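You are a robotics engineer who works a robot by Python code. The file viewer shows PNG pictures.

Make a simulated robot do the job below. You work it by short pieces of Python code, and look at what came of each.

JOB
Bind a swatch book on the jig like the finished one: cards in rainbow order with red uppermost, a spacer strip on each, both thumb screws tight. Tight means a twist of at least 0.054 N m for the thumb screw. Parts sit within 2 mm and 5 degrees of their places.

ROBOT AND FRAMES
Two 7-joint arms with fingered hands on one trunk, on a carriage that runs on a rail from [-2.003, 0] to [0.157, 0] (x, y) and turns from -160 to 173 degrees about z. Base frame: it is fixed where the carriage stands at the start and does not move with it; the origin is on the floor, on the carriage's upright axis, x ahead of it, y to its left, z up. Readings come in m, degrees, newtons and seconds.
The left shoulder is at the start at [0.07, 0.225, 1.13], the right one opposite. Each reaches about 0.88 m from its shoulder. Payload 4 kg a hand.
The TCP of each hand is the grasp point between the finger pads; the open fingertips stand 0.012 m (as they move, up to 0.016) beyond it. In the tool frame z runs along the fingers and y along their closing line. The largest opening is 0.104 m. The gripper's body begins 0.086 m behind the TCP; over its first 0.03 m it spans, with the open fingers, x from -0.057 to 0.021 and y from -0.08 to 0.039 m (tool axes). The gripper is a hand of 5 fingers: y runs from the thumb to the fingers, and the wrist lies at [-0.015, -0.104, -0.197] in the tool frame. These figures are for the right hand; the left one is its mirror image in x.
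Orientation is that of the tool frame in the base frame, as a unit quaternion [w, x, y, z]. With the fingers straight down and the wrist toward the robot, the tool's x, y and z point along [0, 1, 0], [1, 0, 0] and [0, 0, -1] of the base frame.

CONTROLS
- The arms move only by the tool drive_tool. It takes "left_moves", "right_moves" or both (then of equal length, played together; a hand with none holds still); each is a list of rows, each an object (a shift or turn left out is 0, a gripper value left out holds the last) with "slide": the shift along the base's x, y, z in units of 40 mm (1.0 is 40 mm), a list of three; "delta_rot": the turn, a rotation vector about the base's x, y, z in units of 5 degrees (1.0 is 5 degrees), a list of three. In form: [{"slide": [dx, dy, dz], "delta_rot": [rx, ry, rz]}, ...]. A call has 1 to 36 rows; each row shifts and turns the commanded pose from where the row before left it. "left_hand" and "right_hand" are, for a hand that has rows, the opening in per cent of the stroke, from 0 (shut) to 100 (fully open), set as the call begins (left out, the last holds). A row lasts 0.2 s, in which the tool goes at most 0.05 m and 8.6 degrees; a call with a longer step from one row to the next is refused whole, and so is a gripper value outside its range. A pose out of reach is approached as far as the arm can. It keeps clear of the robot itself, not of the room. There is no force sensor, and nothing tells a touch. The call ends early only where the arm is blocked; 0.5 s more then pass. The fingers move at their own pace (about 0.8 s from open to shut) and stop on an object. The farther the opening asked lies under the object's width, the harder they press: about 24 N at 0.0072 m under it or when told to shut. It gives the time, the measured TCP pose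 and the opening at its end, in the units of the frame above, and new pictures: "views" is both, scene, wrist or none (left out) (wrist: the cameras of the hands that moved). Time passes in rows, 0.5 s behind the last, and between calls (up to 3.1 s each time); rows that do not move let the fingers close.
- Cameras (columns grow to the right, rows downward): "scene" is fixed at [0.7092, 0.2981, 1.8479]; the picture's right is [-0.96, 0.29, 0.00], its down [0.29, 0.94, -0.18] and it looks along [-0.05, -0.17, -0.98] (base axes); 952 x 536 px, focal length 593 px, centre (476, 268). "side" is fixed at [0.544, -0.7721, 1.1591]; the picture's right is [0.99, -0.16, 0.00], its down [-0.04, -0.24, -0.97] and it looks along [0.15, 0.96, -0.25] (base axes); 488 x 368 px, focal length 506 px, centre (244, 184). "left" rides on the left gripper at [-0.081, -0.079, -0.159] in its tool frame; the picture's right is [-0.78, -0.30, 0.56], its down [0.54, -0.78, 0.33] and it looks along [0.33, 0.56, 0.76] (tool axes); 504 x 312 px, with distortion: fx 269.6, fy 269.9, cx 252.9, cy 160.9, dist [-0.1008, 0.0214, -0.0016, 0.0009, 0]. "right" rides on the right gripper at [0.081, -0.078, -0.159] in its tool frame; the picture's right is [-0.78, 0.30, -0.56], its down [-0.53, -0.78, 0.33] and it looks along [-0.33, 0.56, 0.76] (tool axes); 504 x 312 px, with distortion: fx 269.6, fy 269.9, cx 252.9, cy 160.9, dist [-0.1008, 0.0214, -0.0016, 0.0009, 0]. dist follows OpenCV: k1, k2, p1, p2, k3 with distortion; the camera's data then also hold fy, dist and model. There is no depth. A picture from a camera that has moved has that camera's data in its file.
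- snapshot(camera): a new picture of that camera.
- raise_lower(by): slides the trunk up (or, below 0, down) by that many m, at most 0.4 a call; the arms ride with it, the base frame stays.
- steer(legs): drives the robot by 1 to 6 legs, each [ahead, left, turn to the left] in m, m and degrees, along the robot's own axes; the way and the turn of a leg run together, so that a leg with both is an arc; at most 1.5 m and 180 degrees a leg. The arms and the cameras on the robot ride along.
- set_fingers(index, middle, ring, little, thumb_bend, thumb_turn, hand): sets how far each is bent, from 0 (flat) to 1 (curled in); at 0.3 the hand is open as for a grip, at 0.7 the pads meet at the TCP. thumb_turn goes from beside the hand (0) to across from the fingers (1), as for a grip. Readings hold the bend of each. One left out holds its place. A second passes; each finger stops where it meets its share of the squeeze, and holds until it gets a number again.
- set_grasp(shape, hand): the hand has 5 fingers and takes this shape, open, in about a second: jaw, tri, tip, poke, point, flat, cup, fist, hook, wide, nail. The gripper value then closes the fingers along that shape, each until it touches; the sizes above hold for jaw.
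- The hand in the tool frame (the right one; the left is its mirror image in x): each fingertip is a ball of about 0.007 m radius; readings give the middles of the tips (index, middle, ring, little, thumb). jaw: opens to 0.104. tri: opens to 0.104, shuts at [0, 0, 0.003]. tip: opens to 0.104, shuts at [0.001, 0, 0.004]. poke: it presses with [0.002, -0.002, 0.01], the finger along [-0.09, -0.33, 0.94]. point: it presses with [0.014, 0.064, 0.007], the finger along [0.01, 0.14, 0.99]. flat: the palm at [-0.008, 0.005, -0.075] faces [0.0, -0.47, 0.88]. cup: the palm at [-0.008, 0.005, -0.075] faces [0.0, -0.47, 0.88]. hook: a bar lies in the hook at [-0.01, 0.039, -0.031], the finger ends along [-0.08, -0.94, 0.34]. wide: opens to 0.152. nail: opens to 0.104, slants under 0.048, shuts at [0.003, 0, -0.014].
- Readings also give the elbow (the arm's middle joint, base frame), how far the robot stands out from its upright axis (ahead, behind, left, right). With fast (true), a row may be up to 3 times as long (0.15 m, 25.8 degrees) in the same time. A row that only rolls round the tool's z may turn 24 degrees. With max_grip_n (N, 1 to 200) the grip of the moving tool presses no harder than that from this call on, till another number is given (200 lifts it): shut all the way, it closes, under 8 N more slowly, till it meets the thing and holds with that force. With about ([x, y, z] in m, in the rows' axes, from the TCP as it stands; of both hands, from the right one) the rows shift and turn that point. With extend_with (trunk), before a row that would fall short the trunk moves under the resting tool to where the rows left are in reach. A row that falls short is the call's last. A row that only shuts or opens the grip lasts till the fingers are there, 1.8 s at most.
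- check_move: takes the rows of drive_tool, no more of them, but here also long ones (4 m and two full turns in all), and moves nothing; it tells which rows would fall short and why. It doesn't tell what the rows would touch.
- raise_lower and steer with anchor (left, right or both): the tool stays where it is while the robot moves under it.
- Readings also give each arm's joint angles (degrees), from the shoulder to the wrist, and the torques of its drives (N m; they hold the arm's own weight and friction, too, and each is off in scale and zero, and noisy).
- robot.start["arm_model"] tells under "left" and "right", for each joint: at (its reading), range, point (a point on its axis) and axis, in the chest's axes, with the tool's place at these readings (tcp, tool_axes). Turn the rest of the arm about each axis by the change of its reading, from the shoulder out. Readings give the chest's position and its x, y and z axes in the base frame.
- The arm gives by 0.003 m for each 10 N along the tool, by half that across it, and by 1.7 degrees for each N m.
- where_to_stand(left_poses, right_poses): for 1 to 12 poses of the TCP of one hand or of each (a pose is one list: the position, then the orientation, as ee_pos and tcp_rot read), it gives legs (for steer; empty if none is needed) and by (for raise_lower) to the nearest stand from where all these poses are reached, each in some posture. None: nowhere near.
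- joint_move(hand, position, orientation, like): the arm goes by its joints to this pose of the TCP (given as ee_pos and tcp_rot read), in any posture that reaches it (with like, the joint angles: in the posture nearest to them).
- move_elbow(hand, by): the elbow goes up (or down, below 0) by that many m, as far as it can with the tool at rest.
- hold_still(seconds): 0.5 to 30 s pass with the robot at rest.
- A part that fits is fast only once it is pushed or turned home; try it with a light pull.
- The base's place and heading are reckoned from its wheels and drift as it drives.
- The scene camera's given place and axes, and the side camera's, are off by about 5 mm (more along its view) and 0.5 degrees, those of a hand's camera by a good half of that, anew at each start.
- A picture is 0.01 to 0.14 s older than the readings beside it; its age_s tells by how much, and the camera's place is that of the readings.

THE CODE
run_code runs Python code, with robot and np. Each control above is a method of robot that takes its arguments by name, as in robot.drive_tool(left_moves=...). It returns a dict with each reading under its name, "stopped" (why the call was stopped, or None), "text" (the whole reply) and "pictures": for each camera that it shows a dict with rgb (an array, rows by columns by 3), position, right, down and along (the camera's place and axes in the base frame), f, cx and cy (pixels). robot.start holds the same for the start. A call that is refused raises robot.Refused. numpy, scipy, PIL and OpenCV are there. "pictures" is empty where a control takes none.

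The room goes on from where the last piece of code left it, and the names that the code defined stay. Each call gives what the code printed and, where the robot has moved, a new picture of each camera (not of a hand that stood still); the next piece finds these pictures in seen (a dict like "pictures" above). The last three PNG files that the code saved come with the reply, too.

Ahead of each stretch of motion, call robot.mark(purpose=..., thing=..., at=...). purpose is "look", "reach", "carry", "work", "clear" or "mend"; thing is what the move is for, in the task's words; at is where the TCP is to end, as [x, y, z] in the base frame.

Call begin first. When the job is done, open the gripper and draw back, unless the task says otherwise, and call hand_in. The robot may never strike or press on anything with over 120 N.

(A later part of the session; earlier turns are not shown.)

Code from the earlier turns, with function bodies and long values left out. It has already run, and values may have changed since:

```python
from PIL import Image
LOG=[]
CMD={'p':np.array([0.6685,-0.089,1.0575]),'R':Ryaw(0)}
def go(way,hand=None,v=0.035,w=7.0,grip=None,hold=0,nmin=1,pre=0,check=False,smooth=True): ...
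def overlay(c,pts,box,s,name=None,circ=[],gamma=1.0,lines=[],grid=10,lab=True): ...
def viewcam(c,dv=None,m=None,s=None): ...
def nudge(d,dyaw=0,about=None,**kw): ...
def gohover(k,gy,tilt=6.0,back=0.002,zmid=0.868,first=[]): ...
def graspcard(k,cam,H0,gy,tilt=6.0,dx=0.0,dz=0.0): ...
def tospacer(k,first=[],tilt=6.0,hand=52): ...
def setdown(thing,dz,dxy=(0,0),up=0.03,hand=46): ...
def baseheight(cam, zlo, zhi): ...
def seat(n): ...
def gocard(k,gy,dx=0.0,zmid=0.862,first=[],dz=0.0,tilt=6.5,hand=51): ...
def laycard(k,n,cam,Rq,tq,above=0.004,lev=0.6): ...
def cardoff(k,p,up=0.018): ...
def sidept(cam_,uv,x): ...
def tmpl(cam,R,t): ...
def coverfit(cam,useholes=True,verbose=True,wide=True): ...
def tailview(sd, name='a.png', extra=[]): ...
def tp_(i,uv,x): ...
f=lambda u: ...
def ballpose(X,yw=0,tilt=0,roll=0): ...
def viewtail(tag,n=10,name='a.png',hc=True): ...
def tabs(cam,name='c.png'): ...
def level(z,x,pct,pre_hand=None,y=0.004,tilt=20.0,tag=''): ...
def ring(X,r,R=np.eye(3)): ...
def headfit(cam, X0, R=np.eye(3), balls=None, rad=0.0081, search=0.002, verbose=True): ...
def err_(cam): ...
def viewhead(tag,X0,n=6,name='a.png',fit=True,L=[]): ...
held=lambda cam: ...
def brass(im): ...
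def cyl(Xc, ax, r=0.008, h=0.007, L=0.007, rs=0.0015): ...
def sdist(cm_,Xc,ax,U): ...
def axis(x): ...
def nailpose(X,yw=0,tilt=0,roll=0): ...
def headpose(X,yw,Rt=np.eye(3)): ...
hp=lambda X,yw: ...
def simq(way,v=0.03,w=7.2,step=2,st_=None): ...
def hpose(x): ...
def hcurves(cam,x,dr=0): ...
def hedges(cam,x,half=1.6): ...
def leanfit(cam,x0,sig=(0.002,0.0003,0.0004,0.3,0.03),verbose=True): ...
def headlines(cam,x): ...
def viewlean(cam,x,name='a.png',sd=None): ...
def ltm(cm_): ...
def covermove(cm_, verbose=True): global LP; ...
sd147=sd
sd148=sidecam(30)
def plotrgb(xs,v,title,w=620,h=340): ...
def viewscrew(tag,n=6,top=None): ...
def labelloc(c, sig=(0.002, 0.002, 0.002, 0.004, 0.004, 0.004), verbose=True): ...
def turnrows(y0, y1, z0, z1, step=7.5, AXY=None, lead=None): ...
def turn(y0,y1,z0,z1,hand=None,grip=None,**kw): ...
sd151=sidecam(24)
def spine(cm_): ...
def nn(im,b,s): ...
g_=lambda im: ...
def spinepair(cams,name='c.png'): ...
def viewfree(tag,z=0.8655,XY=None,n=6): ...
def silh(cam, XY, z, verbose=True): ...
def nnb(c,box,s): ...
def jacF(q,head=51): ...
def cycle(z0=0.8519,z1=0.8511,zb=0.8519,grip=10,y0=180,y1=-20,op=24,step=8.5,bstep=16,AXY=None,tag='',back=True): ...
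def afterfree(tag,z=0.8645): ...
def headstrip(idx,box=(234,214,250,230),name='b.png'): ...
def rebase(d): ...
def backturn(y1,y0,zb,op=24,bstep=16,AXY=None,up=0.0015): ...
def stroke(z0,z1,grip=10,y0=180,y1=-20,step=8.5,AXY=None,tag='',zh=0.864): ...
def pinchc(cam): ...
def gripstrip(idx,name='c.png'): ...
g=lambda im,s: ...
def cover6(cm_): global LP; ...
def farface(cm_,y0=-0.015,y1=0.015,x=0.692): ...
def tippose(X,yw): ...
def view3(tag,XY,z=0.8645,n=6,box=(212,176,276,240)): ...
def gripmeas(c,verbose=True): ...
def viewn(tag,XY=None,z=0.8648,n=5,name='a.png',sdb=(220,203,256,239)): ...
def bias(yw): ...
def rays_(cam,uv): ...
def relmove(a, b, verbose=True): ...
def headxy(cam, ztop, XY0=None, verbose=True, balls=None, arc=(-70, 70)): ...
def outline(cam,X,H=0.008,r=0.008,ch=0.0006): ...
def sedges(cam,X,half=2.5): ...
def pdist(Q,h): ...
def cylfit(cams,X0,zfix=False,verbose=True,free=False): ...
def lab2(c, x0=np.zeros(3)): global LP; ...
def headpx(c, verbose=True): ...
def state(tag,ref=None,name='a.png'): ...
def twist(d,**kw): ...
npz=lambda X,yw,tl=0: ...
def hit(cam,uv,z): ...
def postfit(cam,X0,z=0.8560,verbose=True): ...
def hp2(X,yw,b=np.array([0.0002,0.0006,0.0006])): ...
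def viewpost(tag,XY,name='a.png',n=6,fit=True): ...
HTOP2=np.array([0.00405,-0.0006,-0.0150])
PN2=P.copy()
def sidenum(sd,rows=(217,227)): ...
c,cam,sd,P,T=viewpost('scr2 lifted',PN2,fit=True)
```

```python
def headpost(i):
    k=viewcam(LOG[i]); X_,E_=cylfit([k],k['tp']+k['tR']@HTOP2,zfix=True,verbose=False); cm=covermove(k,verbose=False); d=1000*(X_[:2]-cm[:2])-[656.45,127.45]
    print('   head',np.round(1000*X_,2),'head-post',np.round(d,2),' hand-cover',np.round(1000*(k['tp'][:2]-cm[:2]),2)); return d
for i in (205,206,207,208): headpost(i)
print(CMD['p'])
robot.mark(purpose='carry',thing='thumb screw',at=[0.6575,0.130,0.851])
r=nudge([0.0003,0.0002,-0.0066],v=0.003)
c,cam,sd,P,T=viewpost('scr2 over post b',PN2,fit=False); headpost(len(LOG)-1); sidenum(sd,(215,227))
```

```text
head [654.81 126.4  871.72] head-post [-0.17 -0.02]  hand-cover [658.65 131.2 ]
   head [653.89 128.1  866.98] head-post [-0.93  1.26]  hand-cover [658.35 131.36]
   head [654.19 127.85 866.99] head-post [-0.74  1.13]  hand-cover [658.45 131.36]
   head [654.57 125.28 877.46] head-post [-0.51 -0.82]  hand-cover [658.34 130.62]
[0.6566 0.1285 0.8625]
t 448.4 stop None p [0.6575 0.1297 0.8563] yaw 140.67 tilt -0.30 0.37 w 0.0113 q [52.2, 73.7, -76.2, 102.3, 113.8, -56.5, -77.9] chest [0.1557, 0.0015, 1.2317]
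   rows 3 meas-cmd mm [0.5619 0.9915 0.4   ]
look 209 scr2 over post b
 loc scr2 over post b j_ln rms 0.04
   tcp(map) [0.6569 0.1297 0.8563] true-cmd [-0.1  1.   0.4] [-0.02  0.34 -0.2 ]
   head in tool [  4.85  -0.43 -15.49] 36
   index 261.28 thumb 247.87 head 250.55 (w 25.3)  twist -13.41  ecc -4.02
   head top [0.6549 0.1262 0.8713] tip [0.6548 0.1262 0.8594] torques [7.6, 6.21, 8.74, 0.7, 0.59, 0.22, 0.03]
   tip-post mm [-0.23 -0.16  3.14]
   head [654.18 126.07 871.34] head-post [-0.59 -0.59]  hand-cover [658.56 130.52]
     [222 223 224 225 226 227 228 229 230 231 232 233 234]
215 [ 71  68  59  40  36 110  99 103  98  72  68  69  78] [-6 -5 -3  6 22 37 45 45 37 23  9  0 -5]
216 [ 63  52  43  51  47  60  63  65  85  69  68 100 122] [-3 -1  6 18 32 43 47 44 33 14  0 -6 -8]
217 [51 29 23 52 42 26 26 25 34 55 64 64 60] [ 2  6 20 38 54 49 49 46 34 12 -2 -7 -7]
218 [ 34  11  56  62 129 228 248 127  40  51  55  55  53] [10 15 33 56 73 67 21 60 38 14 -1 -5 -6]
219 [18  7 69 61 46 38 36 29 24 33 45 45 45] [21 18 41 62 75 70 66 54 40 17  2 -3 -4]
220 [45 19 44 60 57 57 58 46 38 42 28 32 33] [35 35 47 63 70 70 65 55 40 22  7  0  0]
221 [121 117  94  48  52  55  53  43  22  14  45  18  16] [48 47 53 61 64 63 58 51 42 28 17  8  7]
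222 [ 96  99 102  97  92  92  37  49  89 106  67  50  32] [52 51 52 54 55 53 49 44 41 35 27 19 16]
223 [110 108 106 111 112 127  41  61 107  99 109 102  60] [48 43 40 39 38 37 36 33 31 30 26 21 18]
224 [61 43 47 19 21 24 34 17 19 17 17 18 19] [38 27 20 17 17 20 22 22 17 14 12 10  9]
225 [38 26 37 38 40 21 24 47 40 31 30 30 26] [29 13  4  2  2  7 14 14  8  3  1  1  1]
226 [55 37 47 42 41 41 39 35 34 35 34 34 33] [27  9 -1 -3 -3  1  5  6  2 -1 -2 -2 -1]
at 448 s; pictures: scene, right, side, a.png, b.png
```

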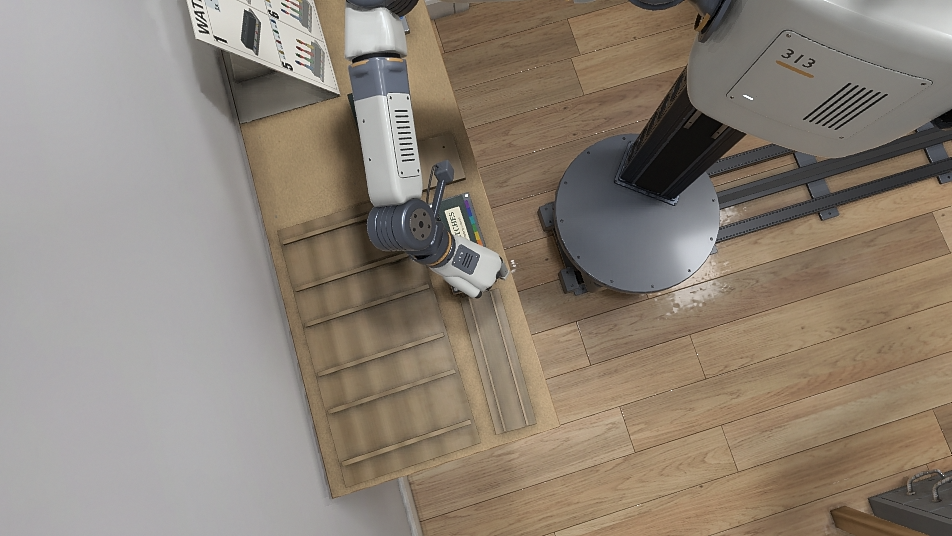

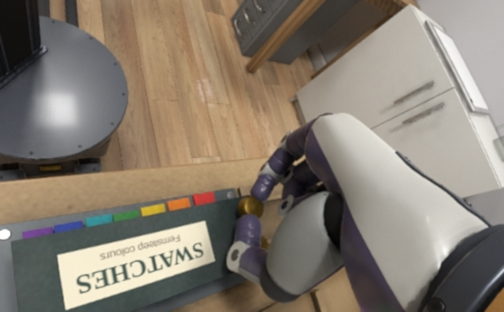

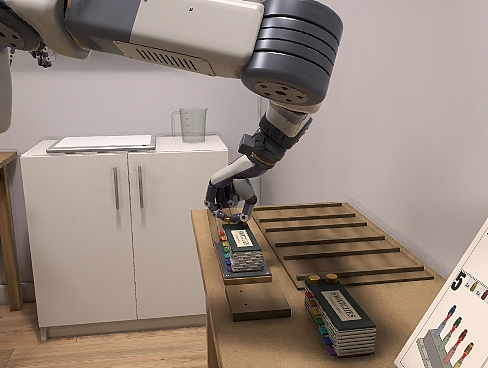

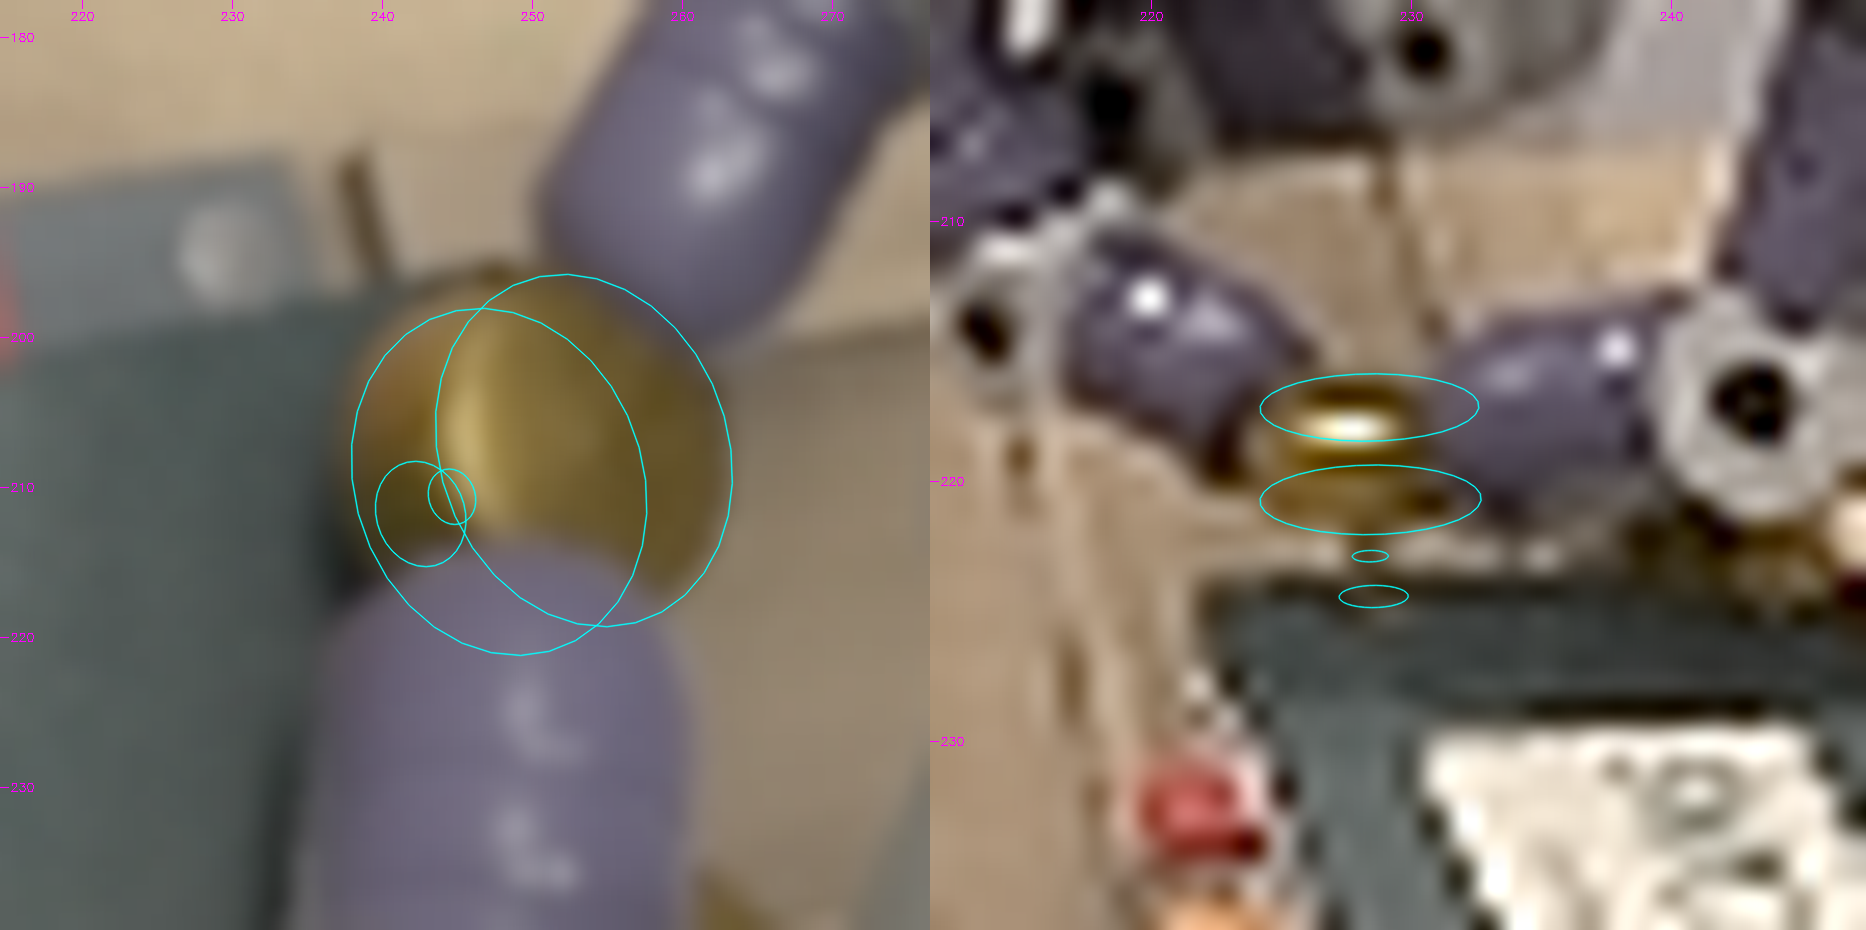

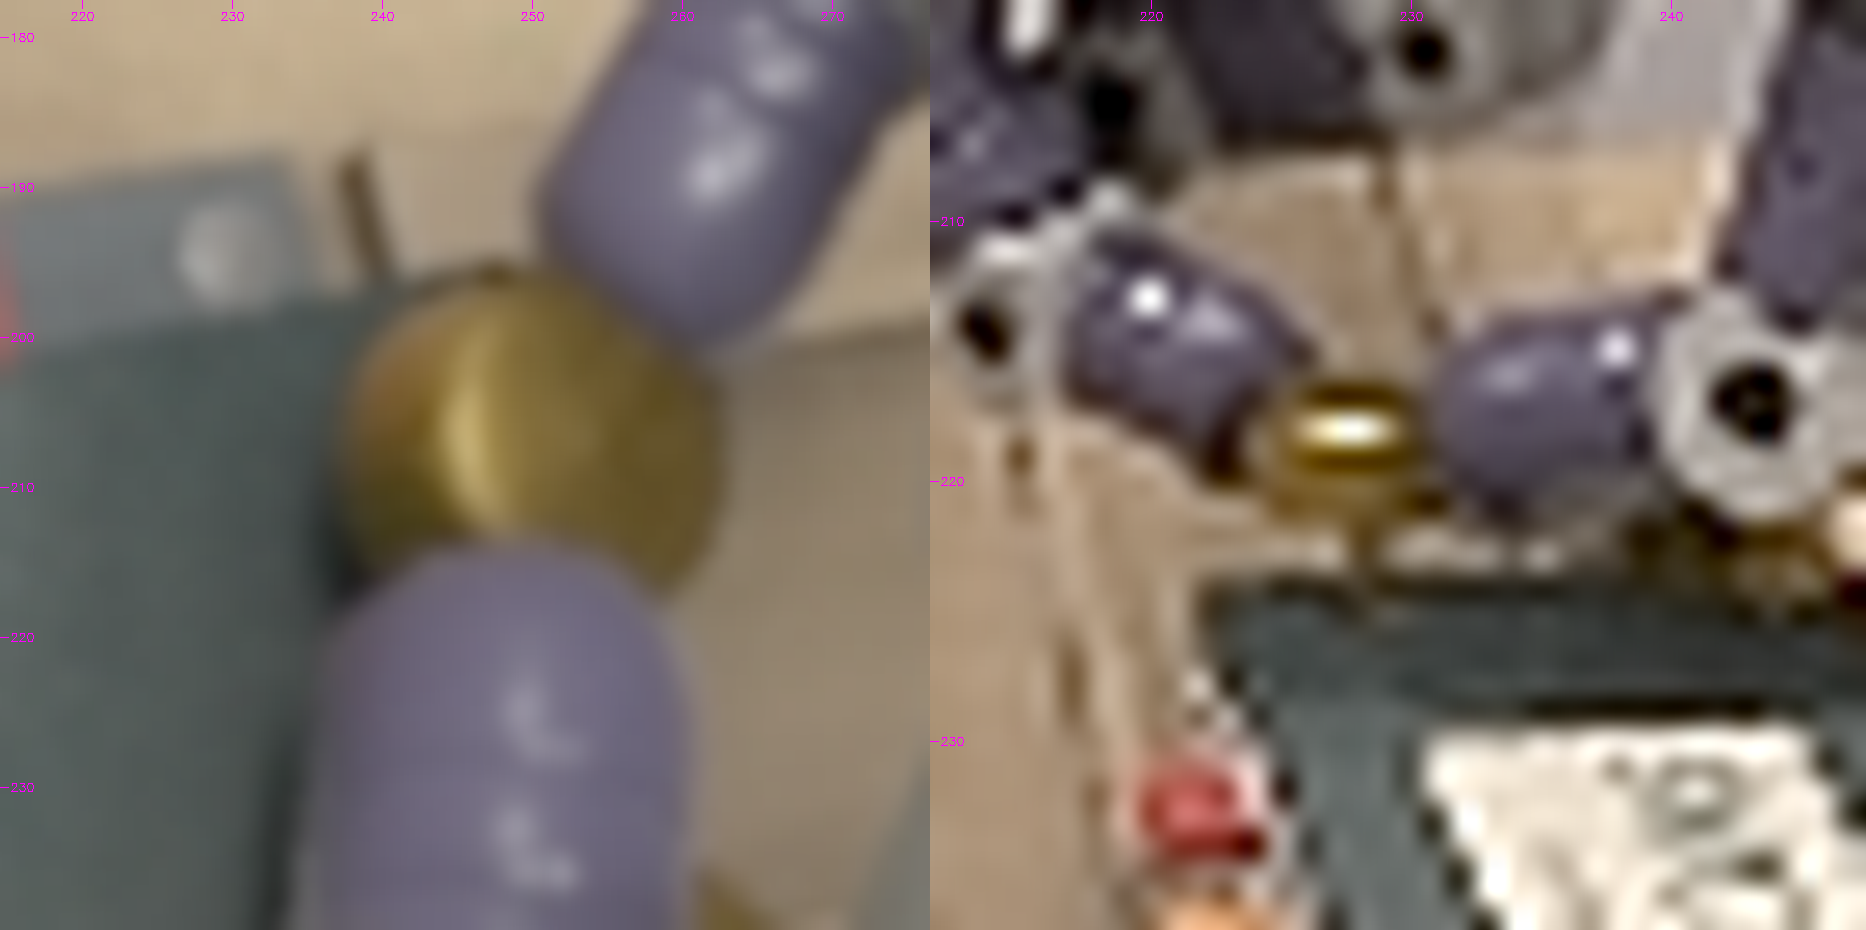

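```python
r=nudge([0.0005,0.0,-0.0032],v=0.0015)
c,cam,sd,P,T=viewpost('scr2 try 2',PN2,fit=False); headpost(len(LOG)-1); sidenum(sd,(215,227))
```

```text
t 449.3 stop None p [0.6575 0.1306 0.8537] yaw 140.67 tilt -0.40 0.32 w 0.0111 q [51.9, 73.5, -76.2, 101.8, 113.9, -56.3, -78.3] chest [0.1552, 0.0014, 1.2317]
   rows 3 meas-cmd mm [0.0619 1.8915 1.    ]
look 210 scr2 try 2
 loc scr2 try 2 j_ln rms 0.02
   tcp(map) [0.6571 0.1301 0.8535] true-cmd [-0.3  1.4  0.8] [ 0.04  0.36 -0.23]
   head in tool [  4.39  -1.06 -15.5 ] 37
   index 261.27 thumb 248.19 head 250.94 (w 25.3)  twist -13.07  ecc -3.79
   head top [0.6551 0.1266 0.8685] tip [0.655  0.1266 0.8566] torques [7.11, 7.04, 7.77, 0.35, 0.28, 0.0, -0.02]
   tip-post mm [-0.02  0.23  0.28]
   head [655.11 126.44 868.48] head-post [ 0.34 -0.29]  hand-cover [658.78 130.85]
     [222 223 224 225 226 227 228 229 230 231 232 233 234]
215 [109 162  68  47  84 106  89  92  92  51 121 118 120] [-6 -5 -3  6 22 37 44 45 42 41 40 36 29]
216 [74 84 63 51 32 98 94 92 89 65 98 92 55] [-6 -6 -5  2 18 33 42 44 41 36 28 17  7]
217 [60 55 45 32 49 78 77 77 79 86 71 63 81] [-4 -3  1 12 28 40 46 47 42 30 15  2 -4]
218 [51 38 20 62 74 58 35 30 52 52 61 71 78] [ 0  1 12 31 49 59 61 56 48 29  9 -4 -7]
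219 [ 39  25   7  80  64 137 249 212  70  36  50  57  58] [ 7  7 18 47 66 74 19 70 55 30  7 -4 -6]
220 [16 12  5 86 53 42 37 36 23 15 40 49 46] [17 16 15 54 71 75 69 66 45 30  9 -2 -4]
221 [55 14 30 65 58 65 50 51 40 22 30 40 36] [32 29 39 57 69 71 66 60 48 31 14  2 -2]
222 [119 116 103  75  59  60  52  49  41  25  21  37  24] [44 41 45 54 60 60 56 50 42 30 17  5  0]
223 [118 111 106 107 104  86  30  51  71  54  79  44  34] [44 38 36 38 40 40 38 35 28 21 13  6  1]
224 [34 21 24 27 25 29 38  5 22 17 18 22 38] [34 21 15 14 15 18 21 12 13  8  5  2  1]
225 [41 30 41 38 39 14 20  4 36 25 24 24 23] [26 10  2  0  1  5 10  7  3  1  0  0  0]
226 [100  18  44  41  42  45  56  48  30  31  33  28  28] [27  9 -1 -4 -3  0  2  2  0 -2 -2 -1 -1]
at 450 s; pictures: scene, side, a.png, b.png
```

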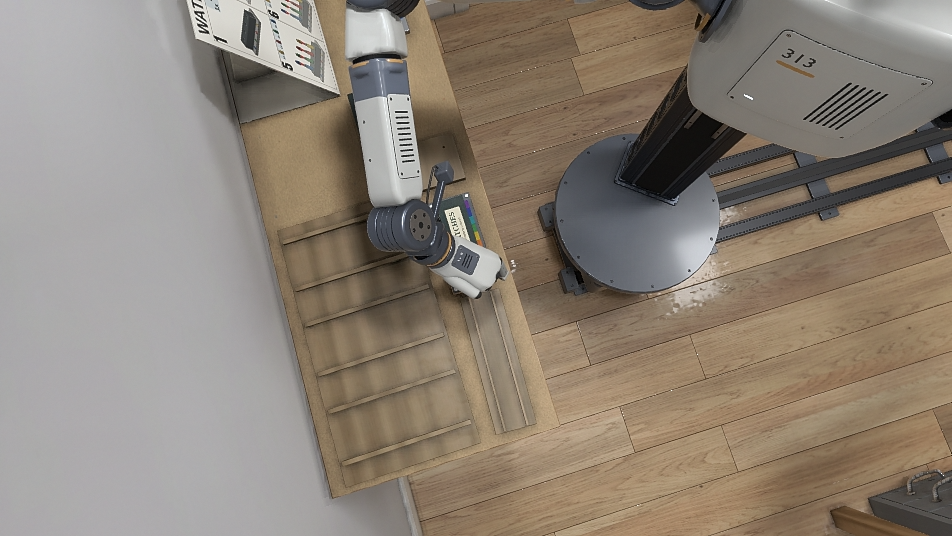

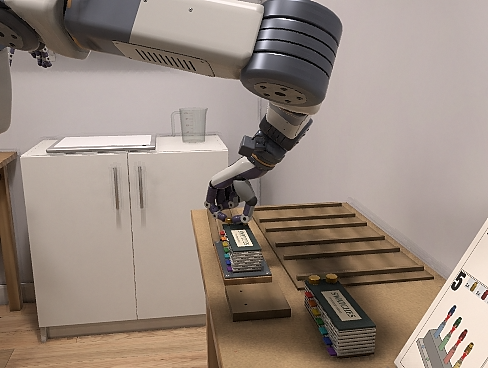

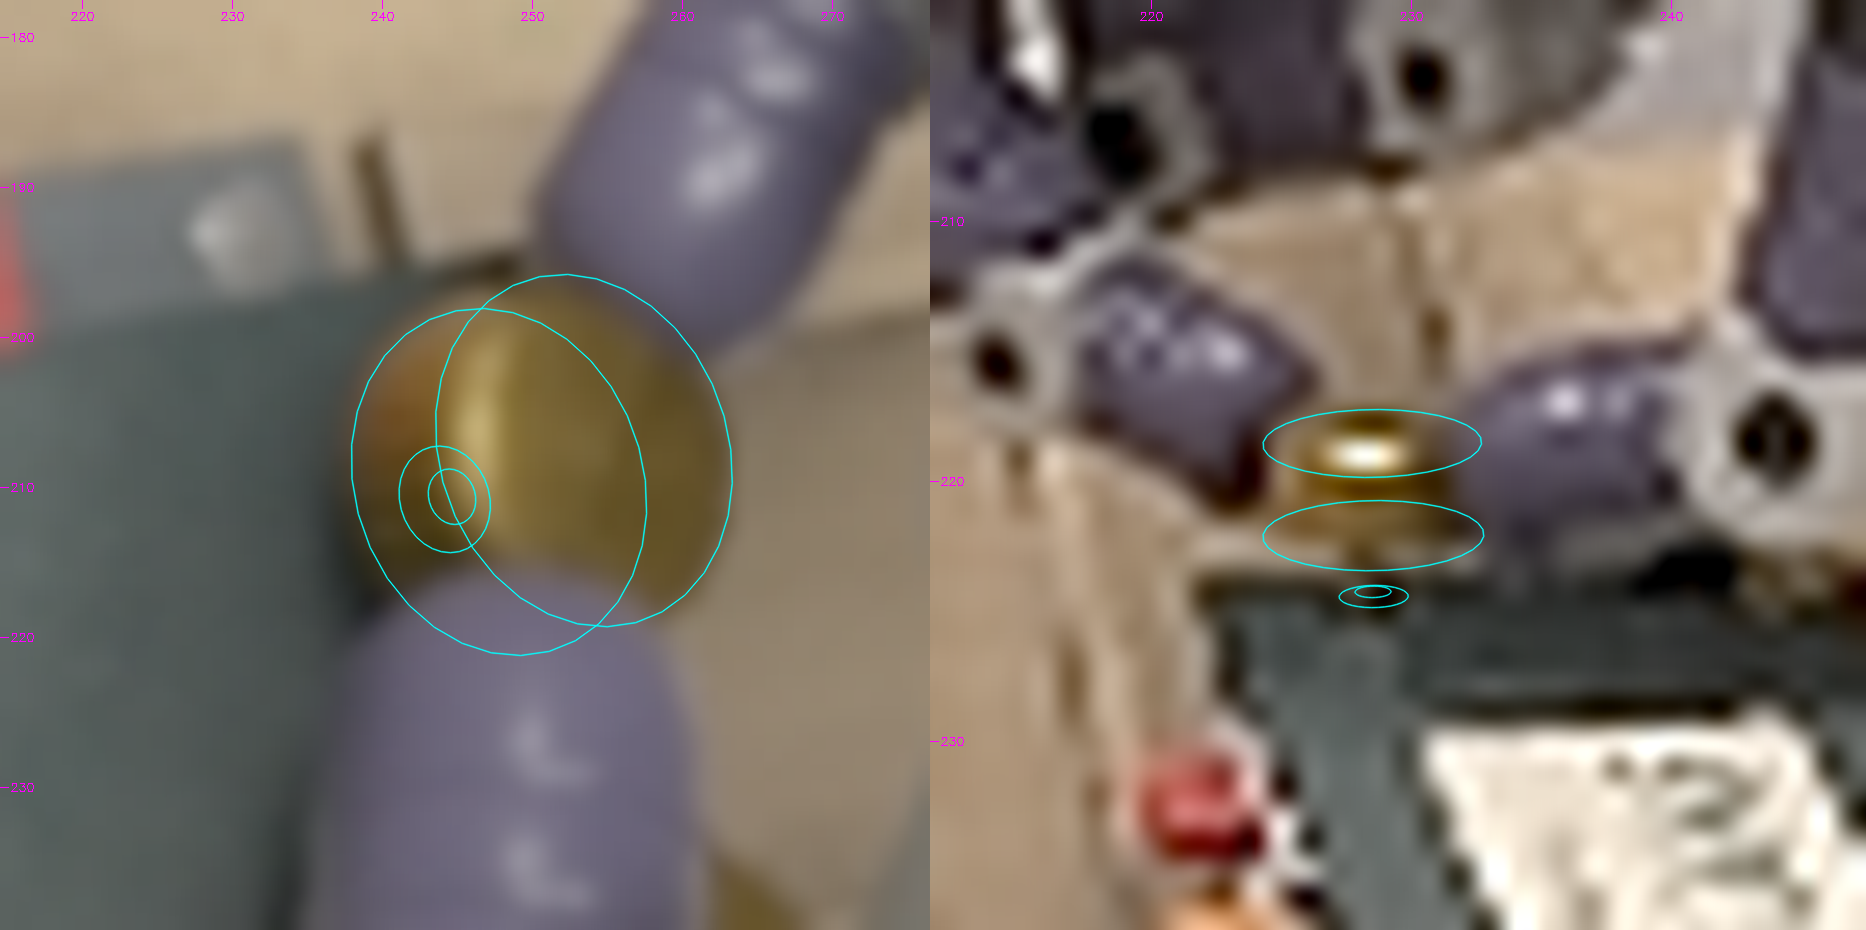

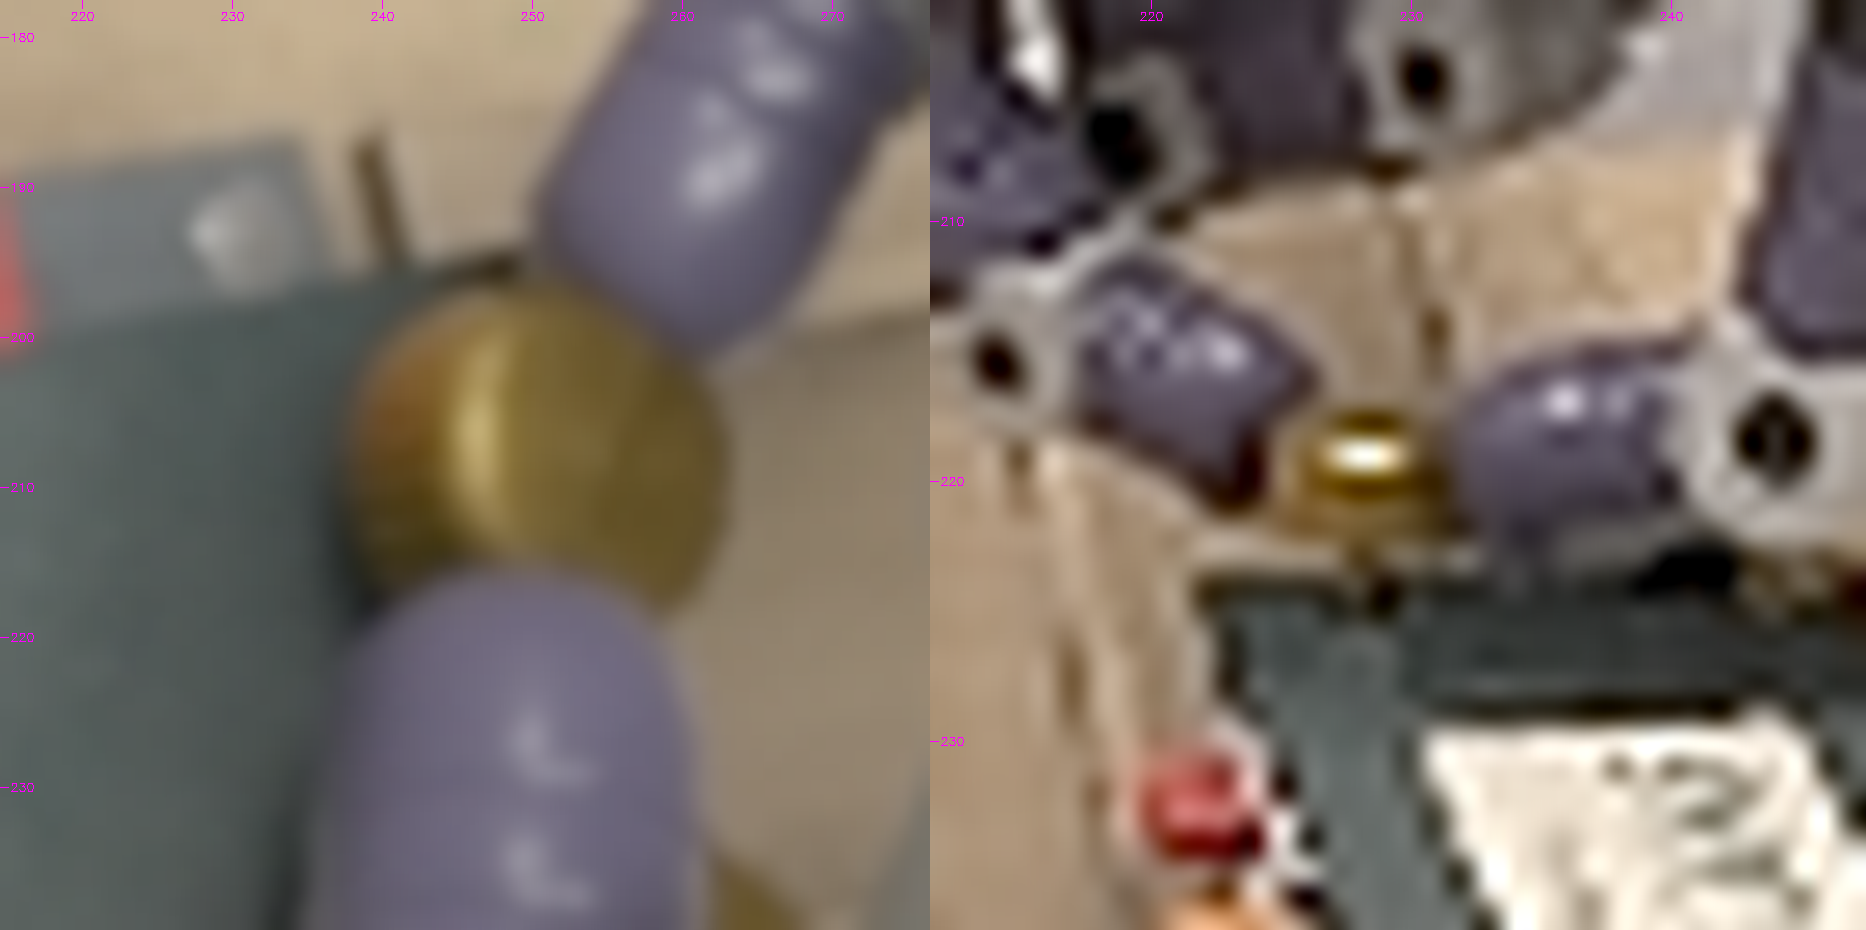

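```python
print([(i,'sd' in LOG[i]) for i in range(146,175)])
for i in (147,148,149,150,151,156,159,160,162,205,206,209,210):
    k=viewcam(LOG[i]); print(i,LOG[i]['tag'],'tcp',np.round(k['tp'],4),'cmd',np.round(LOG[i]['cmd_p'],4),'w',LOG[i]['r']['right_width'],'meas',LOG[i]['r']['right_ee_pos'],np.round(1000*np.array(LOG[i]['r']['right_fingertips'])[[0,4]],1).tolist())
cand=[n for n,v in globals().items() if isinstance(v,dict) and 'rgb' in v and getattr(v['rgb'],'shape',(0,))[0]==368]; print(cand)
```

```text
[(146, False), (147, False), (148, False), (149, False), (150, False), (151, False), (152, False), (153, False), (154, False), (155, False), (156, False), (157, False), (158, False), (159, False), (160, True), (161, True), (162, True), (163, False), (164, True), (165, True), (166, True), (167, True), (168, True), (169, True), (170, True), (171, True), (172, True), (173, True), (174, True)]
147 scr1 near post tcp [0.6818 0.139  0.8621] cmd [0.6803 0.1387 0.8618] w 0.0104 meas [0.6818, 0.1396, 0.8633] [[2.4, 12.0, -12.4], [2.9, -15.5, -15.5]]
148 scr1 over post tcp [0.6797 0.1316 0.8548] cmd [0.6788 0.1317 0.8545] w 0.0104 meas [0.6806, 0.1303, 0.8554] [[2.4, 12.0, -12.4], [2.9, -15.5, -15.5]]
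149 scr1 entered tcp [0.6796 0.1304 0.8515] cmd [0.6795 0.1303 0.8504] w 0.0104 meas [0.6789, 0.1302, 0.8516] [[2.4, 12.0, -12.4], [2.9, -15.5, -15.5]]
150 scr1 yaw 90 tcp [0.685  0.128  0.8517] cmd [0.6838 0.1277 0.8499] w 0.0105 meas [0.6853, 0.1282, 0.8521] [[2.4, 12.0, -12.4], [2.9, -15.5, -15.5]]
151 scr1 yaw -20 tcp [0.6806 0.1229 0.851 ] cmd [0.6801 0.1235 0.8501] w 0.0108 meas [0.6814, 0.1233, 0.8516] [[3.9, 11.8, -14.1], [2.9, -15.5, -15.5]]
156 free 180 tcp [0.6793 0.1304 0.851 ] cmd [0.6794 0.13   0.8494] w 0.026 meas [0.68, 0.1305, 0.8512] [[2.0, 20.0, -12.6], [3.1, -20.4, -15.1]]
159 stroke 2 end tcp [0.6806 0.1233 0.851 ] cmd [0.6801 0.1235 0.849 ] w 0.0102 meas [0.6808, 0.123, 0.8515] [[3.2, 12.1, -13.1], [3.0, -14.3, -15.5]]
160 free 180 b tcp [0.6798 0.1305 0.851 ] cmd [0.6794 0.13   0.8494] w 0.0258 meas [0.6805, 0.1296, 0.8517] [[1.5, 20.4, -13.6], [1.7, -21.2, -14.7]]
162 free 180 c tcp [0.6796 0.1301 0.8512] cmd [0.6794 0.13   0.8494] w 0.0255 meas [0.6809, 0.1314, 0.8518] [[1.9, 20.0, -12.8], [2.6, -21.1, -14.7]]
205 scr2 over post tcp [0.6572 0.1302 0.8567] cmd [0.6561 0.1292 0.8561] w 0.0114 meas [0.6586, 0.1301, 0.8567] [[3.7, 12.0, -14.0], [3.4, -15.1, -14.8]]
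206 scr2 entered tcp [0.6567 0.1308 0.852 ] cmd [0.6561 0.129  0.8503] w 0.0119 meas [0.6571, 0.1308, 0.8523] [[3.7, 12.0, -14.0], [2.8, -13.6, -16.7]]
209 scr2 over post b tcp [0.6569 0.1297 0.8563] cmd [0.6569 0.1287 0.8559] w 0.0113 meas [0.6575, 0.1297, 0.8563] [[2.8, 12.8, -13.9], [3.8, -14.3, -14.2]]
210 scr2 try 2 tcp [0.6571 0.1301 0.8535] cmd [0.6574 0.1287 0.8527] w 0.0111 meas [0.6575, 0.1306, 0.8537] [[2.8, 12.8, -13.9], [2.5, -15.1, -13.7]]
['sd', 'sdo', 'ps', 'SD_red', 'sd147', 'sd148', 'sd151', 'sd152', 'sd153', 'sd0', 'S184', 'sda', 'sd203', 'sd206']
at 450 s; pictures: none, as the robot has not moved
```

```python
L_=[('147',sd147),('148',sd148),('151',sd151),('160',LOG[160]['sd']),('199',LOG[199]['sd'])]
a=np.hstack([overlay(s,{},(234,208,251,230),22,None,gamma=0.7,grid=2) for n,s in L_])
L2=[LOG[i]['sd'] for i in (204,205,206,209,210)]
b=np.hstack([overlay(s,{},(220,208,237,230),22,None,gamma=0.7,grid=2) for s in L2])
Image.fromarray(np.vstack([a,b])).save('a.png')
for n,s in L_:
    s_=s['rgb'].astype(float); print(n); 
    for row in range(214,227): print(row,np.round(s_[row,237:248].mean(1)).astype(int),np.round(s_[row,237:248,0]-s_[row,237:248,2]).astype(int))
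```

```text
147
214 [39 17 26 23 28 30 33 45 36 34 63] [ 3 14 33 44 50 54 59 60 52 38 22]
215 [25 40 22 30 37 44 45 49 36 18 75] [11 22 36 47 54 57 58 57 54 37 37]
216 [ 10 126  40  20  36  44  38  31  65 122 162] [22 36 44 41 53 53 55 58 59 58 55]
217 [155 143 137 174 164   6  61 187 165 149 143] [46 51 55 57 56 19 57 63 66 67 67]
218 [121 121 112 130 160  78 148 158 147 145 142] [56 58 60 62 62 60 63 69 71 71 71]
219 [119 122 113 123 150 151 154 148 146 146 143] [59 60 61 63 65 67 69 71 72 72 71]
220 [115 120 111  93 153 141 141 140 138 135 137] [59 60 60 62 66 68 70 71 71 71 71]
221 [113 114 112 101 116 134 143 144 144 145 139] [57 57 57 58 62 65 67 67 66 66 68]
222 [130 132 129 122 135 169 162 168 150 148 138] [47 46 46 46 49 52 52 50 49 50 56]
223 [56 59 61 66 32 61 28 32 32 30 16] [26 25 25 25 28 33 30 24 21 23 32]
224 [43 44 44 52  7 42 23 52 54 52 34] [ 8  7  7  8 12 18 15  8  4  6 18]
225 [44 47 48 48 59 46 56 52 52 51 44] [ 0  0 -1  0  3  6  5  1 -1  0  7]
226 [52 52 52 53 60 56 58 51 54 51 49] [-2 -2 -2 -2 -2  0  0 -1 -2 -2  2]
148
214 [139 129 144 144 143 150 146 145 151  11  18] [50 59 66 69 69 69 69 64 49 24 12]
215 [ 86 142 162 167 151 148 152 182  72  12  32] [31 45 58 62 62 63 62 54 35 15  3]
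216 [17 82 92 24 27 29 31 83 21 14 33] [14 29 44 48 52 55 54 45 28 10  1]
217 [36 24 59 55 57 54 49 40 39 12 26] [ 5 18 35 47 52 53 52 46 31 14  4]
218 [40 32 50 49 54 56 56 63 65 26 21] [ 3 13 30 45 52 55 54 51 40 23  8]
219 [35 30 33 36 55 54 51 49 48 43 14] [ 3 11 26 40 49 54 56 54 47 30 14]
220 [21 31  0 22 22 35 37 45 42 37  7] [ 6 13  2 34 42 51 55 55 50 37 16]
221 [38 75  1 24 27 40 49 45 35 83 51] [13 21  4 32 40 47 51 52 50 44 38]
222 [102 153  56  21  33  47  44  47  87 176 155] [19 26 26 28 33 39 40 40 39 41 46]
223 [ 4 63 67 13 24  8 27 11 11 12  6] [10 19 18 17 20 16 23 19 19 23 18]
224 [19 20 14 22  0 11  5 27 28 26 17] [ 4  7  7  6  0 12 10  6  4  8 21]
225 [19 29 19 20 35 39 39 25 27 28 16] [ 0  0  0  0  2  4  3  0 -1  1 10]
226 [25 30 27 28 34 43 35 31 32 30 25] [-1 -1 -1 -1 -1  0 -1 -1 -1 -1  3]
151
214 [137 127 144  47  50  57  60  74  75   6   0] [44 49 46 37 29 27 25 22 18 12  0]
215 [ 61 129 166 149 103  98 109  10  38  36   5] [30 45 54 52 47 43 38 22 18 12  9]
216 [ 12  86 138 136 159 149 157  99  40  53  24] [15 33 51 59 60 57 52 39 23 14 11]
217 [ 24  12 137 139 126 132 136 175  70  65  70] [ 6 21 42 55 59 60 57 47 31 18 12]
218 [22  9 67 55 50 60 58 62 87 60 78] [ 3 17 36 48 53 55 54 48 33 18 11]
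219 [14 26 66 56 65 67 68 68 42  8 15] [ 5 19 35 46 50 51 50 44 30 15  6]
220 [10 31 33 57 56 55 42 38 12  9 21] [ 7 21 34 42 45 45 44 39 24 11  3]
221 [14 19 12 12 10 11 14 16 22 16 22] [ 8 21 24 25 23 24 28 31 25 12  4]
222 [15 12 18 17 17 15 17 21 25 34 26] [11 20 26 28 28 28 31 30 24 14  8]
223 [86 15 19 21 21 19 22 30 23 11 10] [10 16 19 21 22 24 24 23 18 14 17]
224 [  7   4   4  10   4  13  13   5   7   5 125] [ 5  7  8 11  8 14 14  9  9 10 26]
225 [6 5 6 5 5 6 5 5 4 0 5] [ 1  1  2  3  4  5  4  3  3  1 13]
226 [14 14 11 11 11 10  8 10 12 13  2] [-1 -1  0  0  1  1  1  0  1  4  7]
160
214 [127 136 158 162 152 153 150 137 131 137 141] [56 56 58 62 66 69 70 70 69 69 69]
215 [124 115 155 138 142 140 144 140 136 136 139] [60 62 65 67 68 70 70 69 68 69 67]
216 [124 126 118 128 138 143 135 132 139 137 133] [60 61 63 65 66 66 67 67 68 68 64]
217 [126 132 118 152 136 140 146 166 156 150 140] [60 59 60 60 59 60 60 62 64 66 61]
218 [128 144  90  41  39  36  36  27  58 152 161] [59 58 58 58 54 53 54 53 60 63 60]
219 [138  56  59  71  33  37  54  65  65  68 174] [58 57 61 62 56 53 58 60 59 61 60]
220 [139  42  47 209 254 255 134  69  52  24 163] [56 54 60 64  3  0 62 64 61 49 61]
221 [135  49  18  19  22  24  29  41  43  29 157] [52 48 38 39 42 45 55 62 59 57 61]
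222 [127  48  30  36  40  38  50  50  49  38 149] [44 39 41 46 48 51 56 57 53 51 56]
223 [78 57 32 38 51 49 52 55 56 25 75] [27 25 28 34 40 44 46 44 38 36 44]
224 [31 27 34 39 12 34 32 36 26 18 16] [10  9 11 16 22 27 27 23 17 16 28]
225 [36 33 36 34 34 22 35 34 37 26 27] [ 0  0  1  3  7 10  9  6  4  4 15]
226 [43 44 41 39 52 36 49 36 41 39 35] [-2 -2 -2 -1  0  1  1  0 -1  0  7]
199
214 [  7  99 158 151 148 149 149 171  47  58  65] [18 47 64 72 74 73 70 55 26  3 -6]
215 [155 124 158 153 152 148 152 178  33  54  60] [47 57 67 72 73 73 70 54 26  4 -4]
216 [125 124 131 145 147 147 140 168  75  37  51] [57 61 66 70 71 72 70 58 33 10  0]
217 [128 122 111 153 141 139 141 167 111  23  40] [59 60 63 66 68 68 68 61 41 18  6]
218 [121 127 120 142 147 144 145 175 167  29  37] [58 58 59 61 62 62 62 59 46 29 18]
219 [124 123  93  50  47  43  42  37  85 108  67] [57 56 57 59 59 58 58 56 51 43 37]
220 [133  32  69  62  43  47  59  71  59  86 187] [54 52 57 65 68 68 63 59 57 56 57]
221 [133  18  39 148 246 235  75  53  38  69 167] [50 37 55 67 26 56 70 63 60 62 67]
222 [126  22  23  23  25  25  31  45  41  78 175] [42 40 42 44 46 48 58 62 58 58 64]
223 [ 90  25  31  37  33  33  48  52  39  24 131] [26 28 34 41 47 52 55 55 50 46 53]
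224 [54 36 22 25 32 32 39 44 46 40 15] [ 9 14 20 26 31 36 39 39 33 28 31]
225 [55 63 62 47 45 39 47 46 45 40 32] [-1  2  6  9 13 16 18 17 12 10 19]
226 [62 64 62 60 54 50 50 48 51 46 42] [-3 -2 -2  0  1  2  4  2  1  1  8]
at 450 s; pictures: a.png
```

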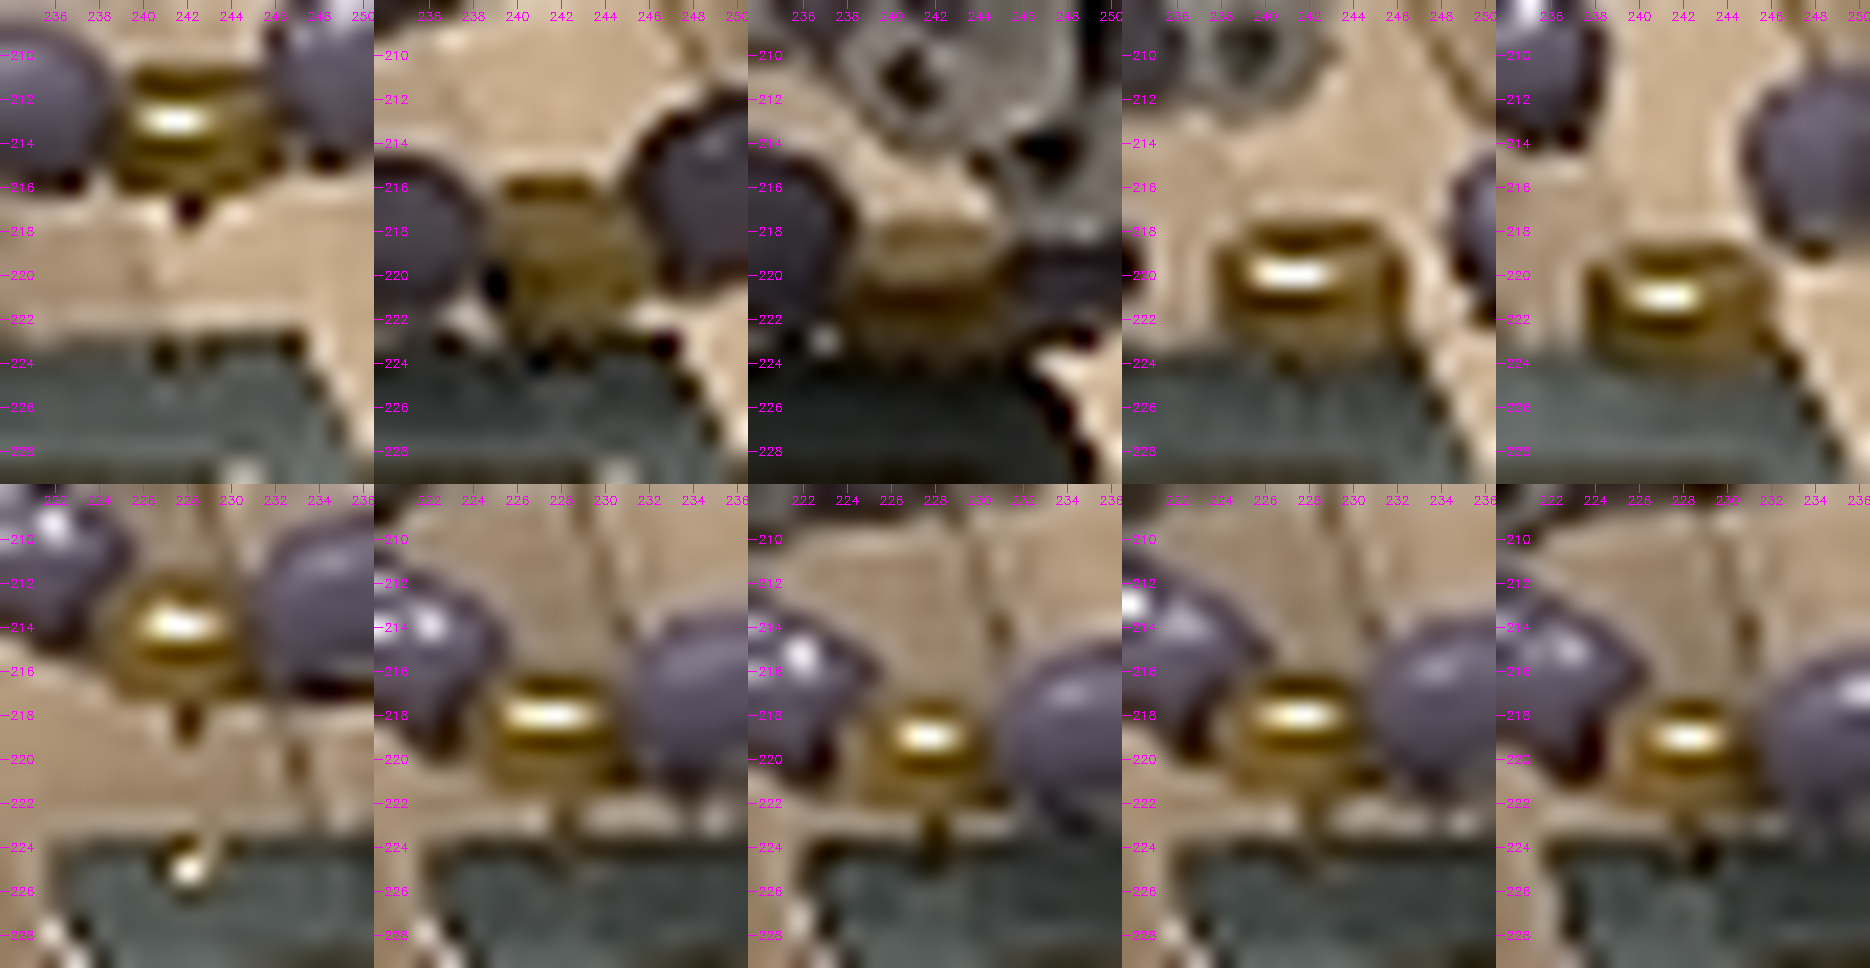

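```python
robot.mark(purpose='mend',thing='thumb screw',at=[0.657,0.1315,0.851])
r=go([(CMD['p']+[-0.0002,0.0003,0.0036],CMD['R']),(CMD['p']+[-0.0004,0.002,0.0036],CMD['R'])],v=0.003)
c,cam,sd,P,T=viewpost('scr2 over post c',PN2,fit=False); headpost(len(LOG)-1); sidenum(sd,(214,227))
```

```text
t 450.7 stop None p [0.6582 0.1329 0.8557] yaw 140.67 tilt -0.25 0.26 w 0.0108 q [52.2, 73.4, -76.1, 102.1, 113.6, -56.5, -77.7] chest [0.1557, 0.0015, 1.2317]
   rows 3 meas-cmd mm [ 1.1619  2.1915 -0.6   ]
look 211 scr2 over post c
 loc scr2 over post c j_ln rms 0.05
   tcp(map) [0.6568 0.1316 0.8562] true-cmd [-0.3  0.9 -0.1] [-0.    0.25 -0.19]
   head in tool [  4.86  -1.52 -15.5 ] 37
   index 261.05 thumb 248.09 head 250.25 (w 25.0)  twist -12.97  ecc -4.32
   head top [0.6547 0.1281 0.8712] tip [0.6547 0.1281 0.8593] torques [8.34, 6.75, 8.72, 0.72, 0.62, 0.07, 0.1]
   tip-post mm [-0.35  1.68  2.99]
   head [654.81 127.26 871.19] head-post [-0.07  0.62]  hand-cover [658.34 132.4 ]
     [222 223 224 225 226 227 228 229 230 231 232 233 234]
214 [137 130  69  52  88  98  93  99  85  48 127 127 102] [-6 -6 -3  7 24 40 46 46 43 40 36 29 21]
215 [ 69  69  57  40  36 108  96 100  94  61  98  52  57] [-6 -6 -3  6 22 37 45 45 41 32 21  9  1]
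216 [ 62  51  38  49  50  64  65  82  78  94  62  70 114] [-4 -2  6 18 33 44 48 46 39 25  9 -2 -6]
217 [47 27 35 69 46 31 31 33 45 51 59 67 61] [ 0  5 18 37 53 57 56 53 41 22  4 -6 -7]
218 [ 31  12  27  68  89 232 248  94  51  46  54  56  53] [ 9 12 28 50 68 61 22 60 43 22  3 -5 -6]
219 [14  7 38 58 49 37 33 30 30 23 41 46 46] [22 17 35 54 68 67 60 55 41 23  6 -3 -5]
220 [92 34 58 58 58 48 44 40 23 22 46 34 36] [39 36 43 55 62 62 58 50 40 26 11  1 -2]
221 [115 110 110  55  50  48  49  41  32  15  30  23  20] [50 47 50 56 58 57 52 47 41 30 20  8  3]
222 [ 96  97 101  98  93  90  45  36  75  64 115  17  14] [53 51 51 52 52 50 46 43 41 37 28 17 11]
223 [110 107 108 109 113 130  16  99 110 102 109 105  59] [48 43 40 39 37 36 31 32 32 30 26 19 13]
224 [61 44 49 23 27 32 28 19 21 17 18 18 20] [38 27 21 17 16 17 20 19 16 14 13 10  7]
225 [45 25 39 40 39 27 18 27 39 32 30 31 28] [30 13  5  1  2  5 10 10  6  2  1  1  0]
226 [51 40 49 45 45 50 47 46 36 37 37 36 35] [28  9 -1 -3 -3  0  3  3  0 -1 -2 -1 -2]
at 451 s; pictures: scene, side, a.png, b.png
```

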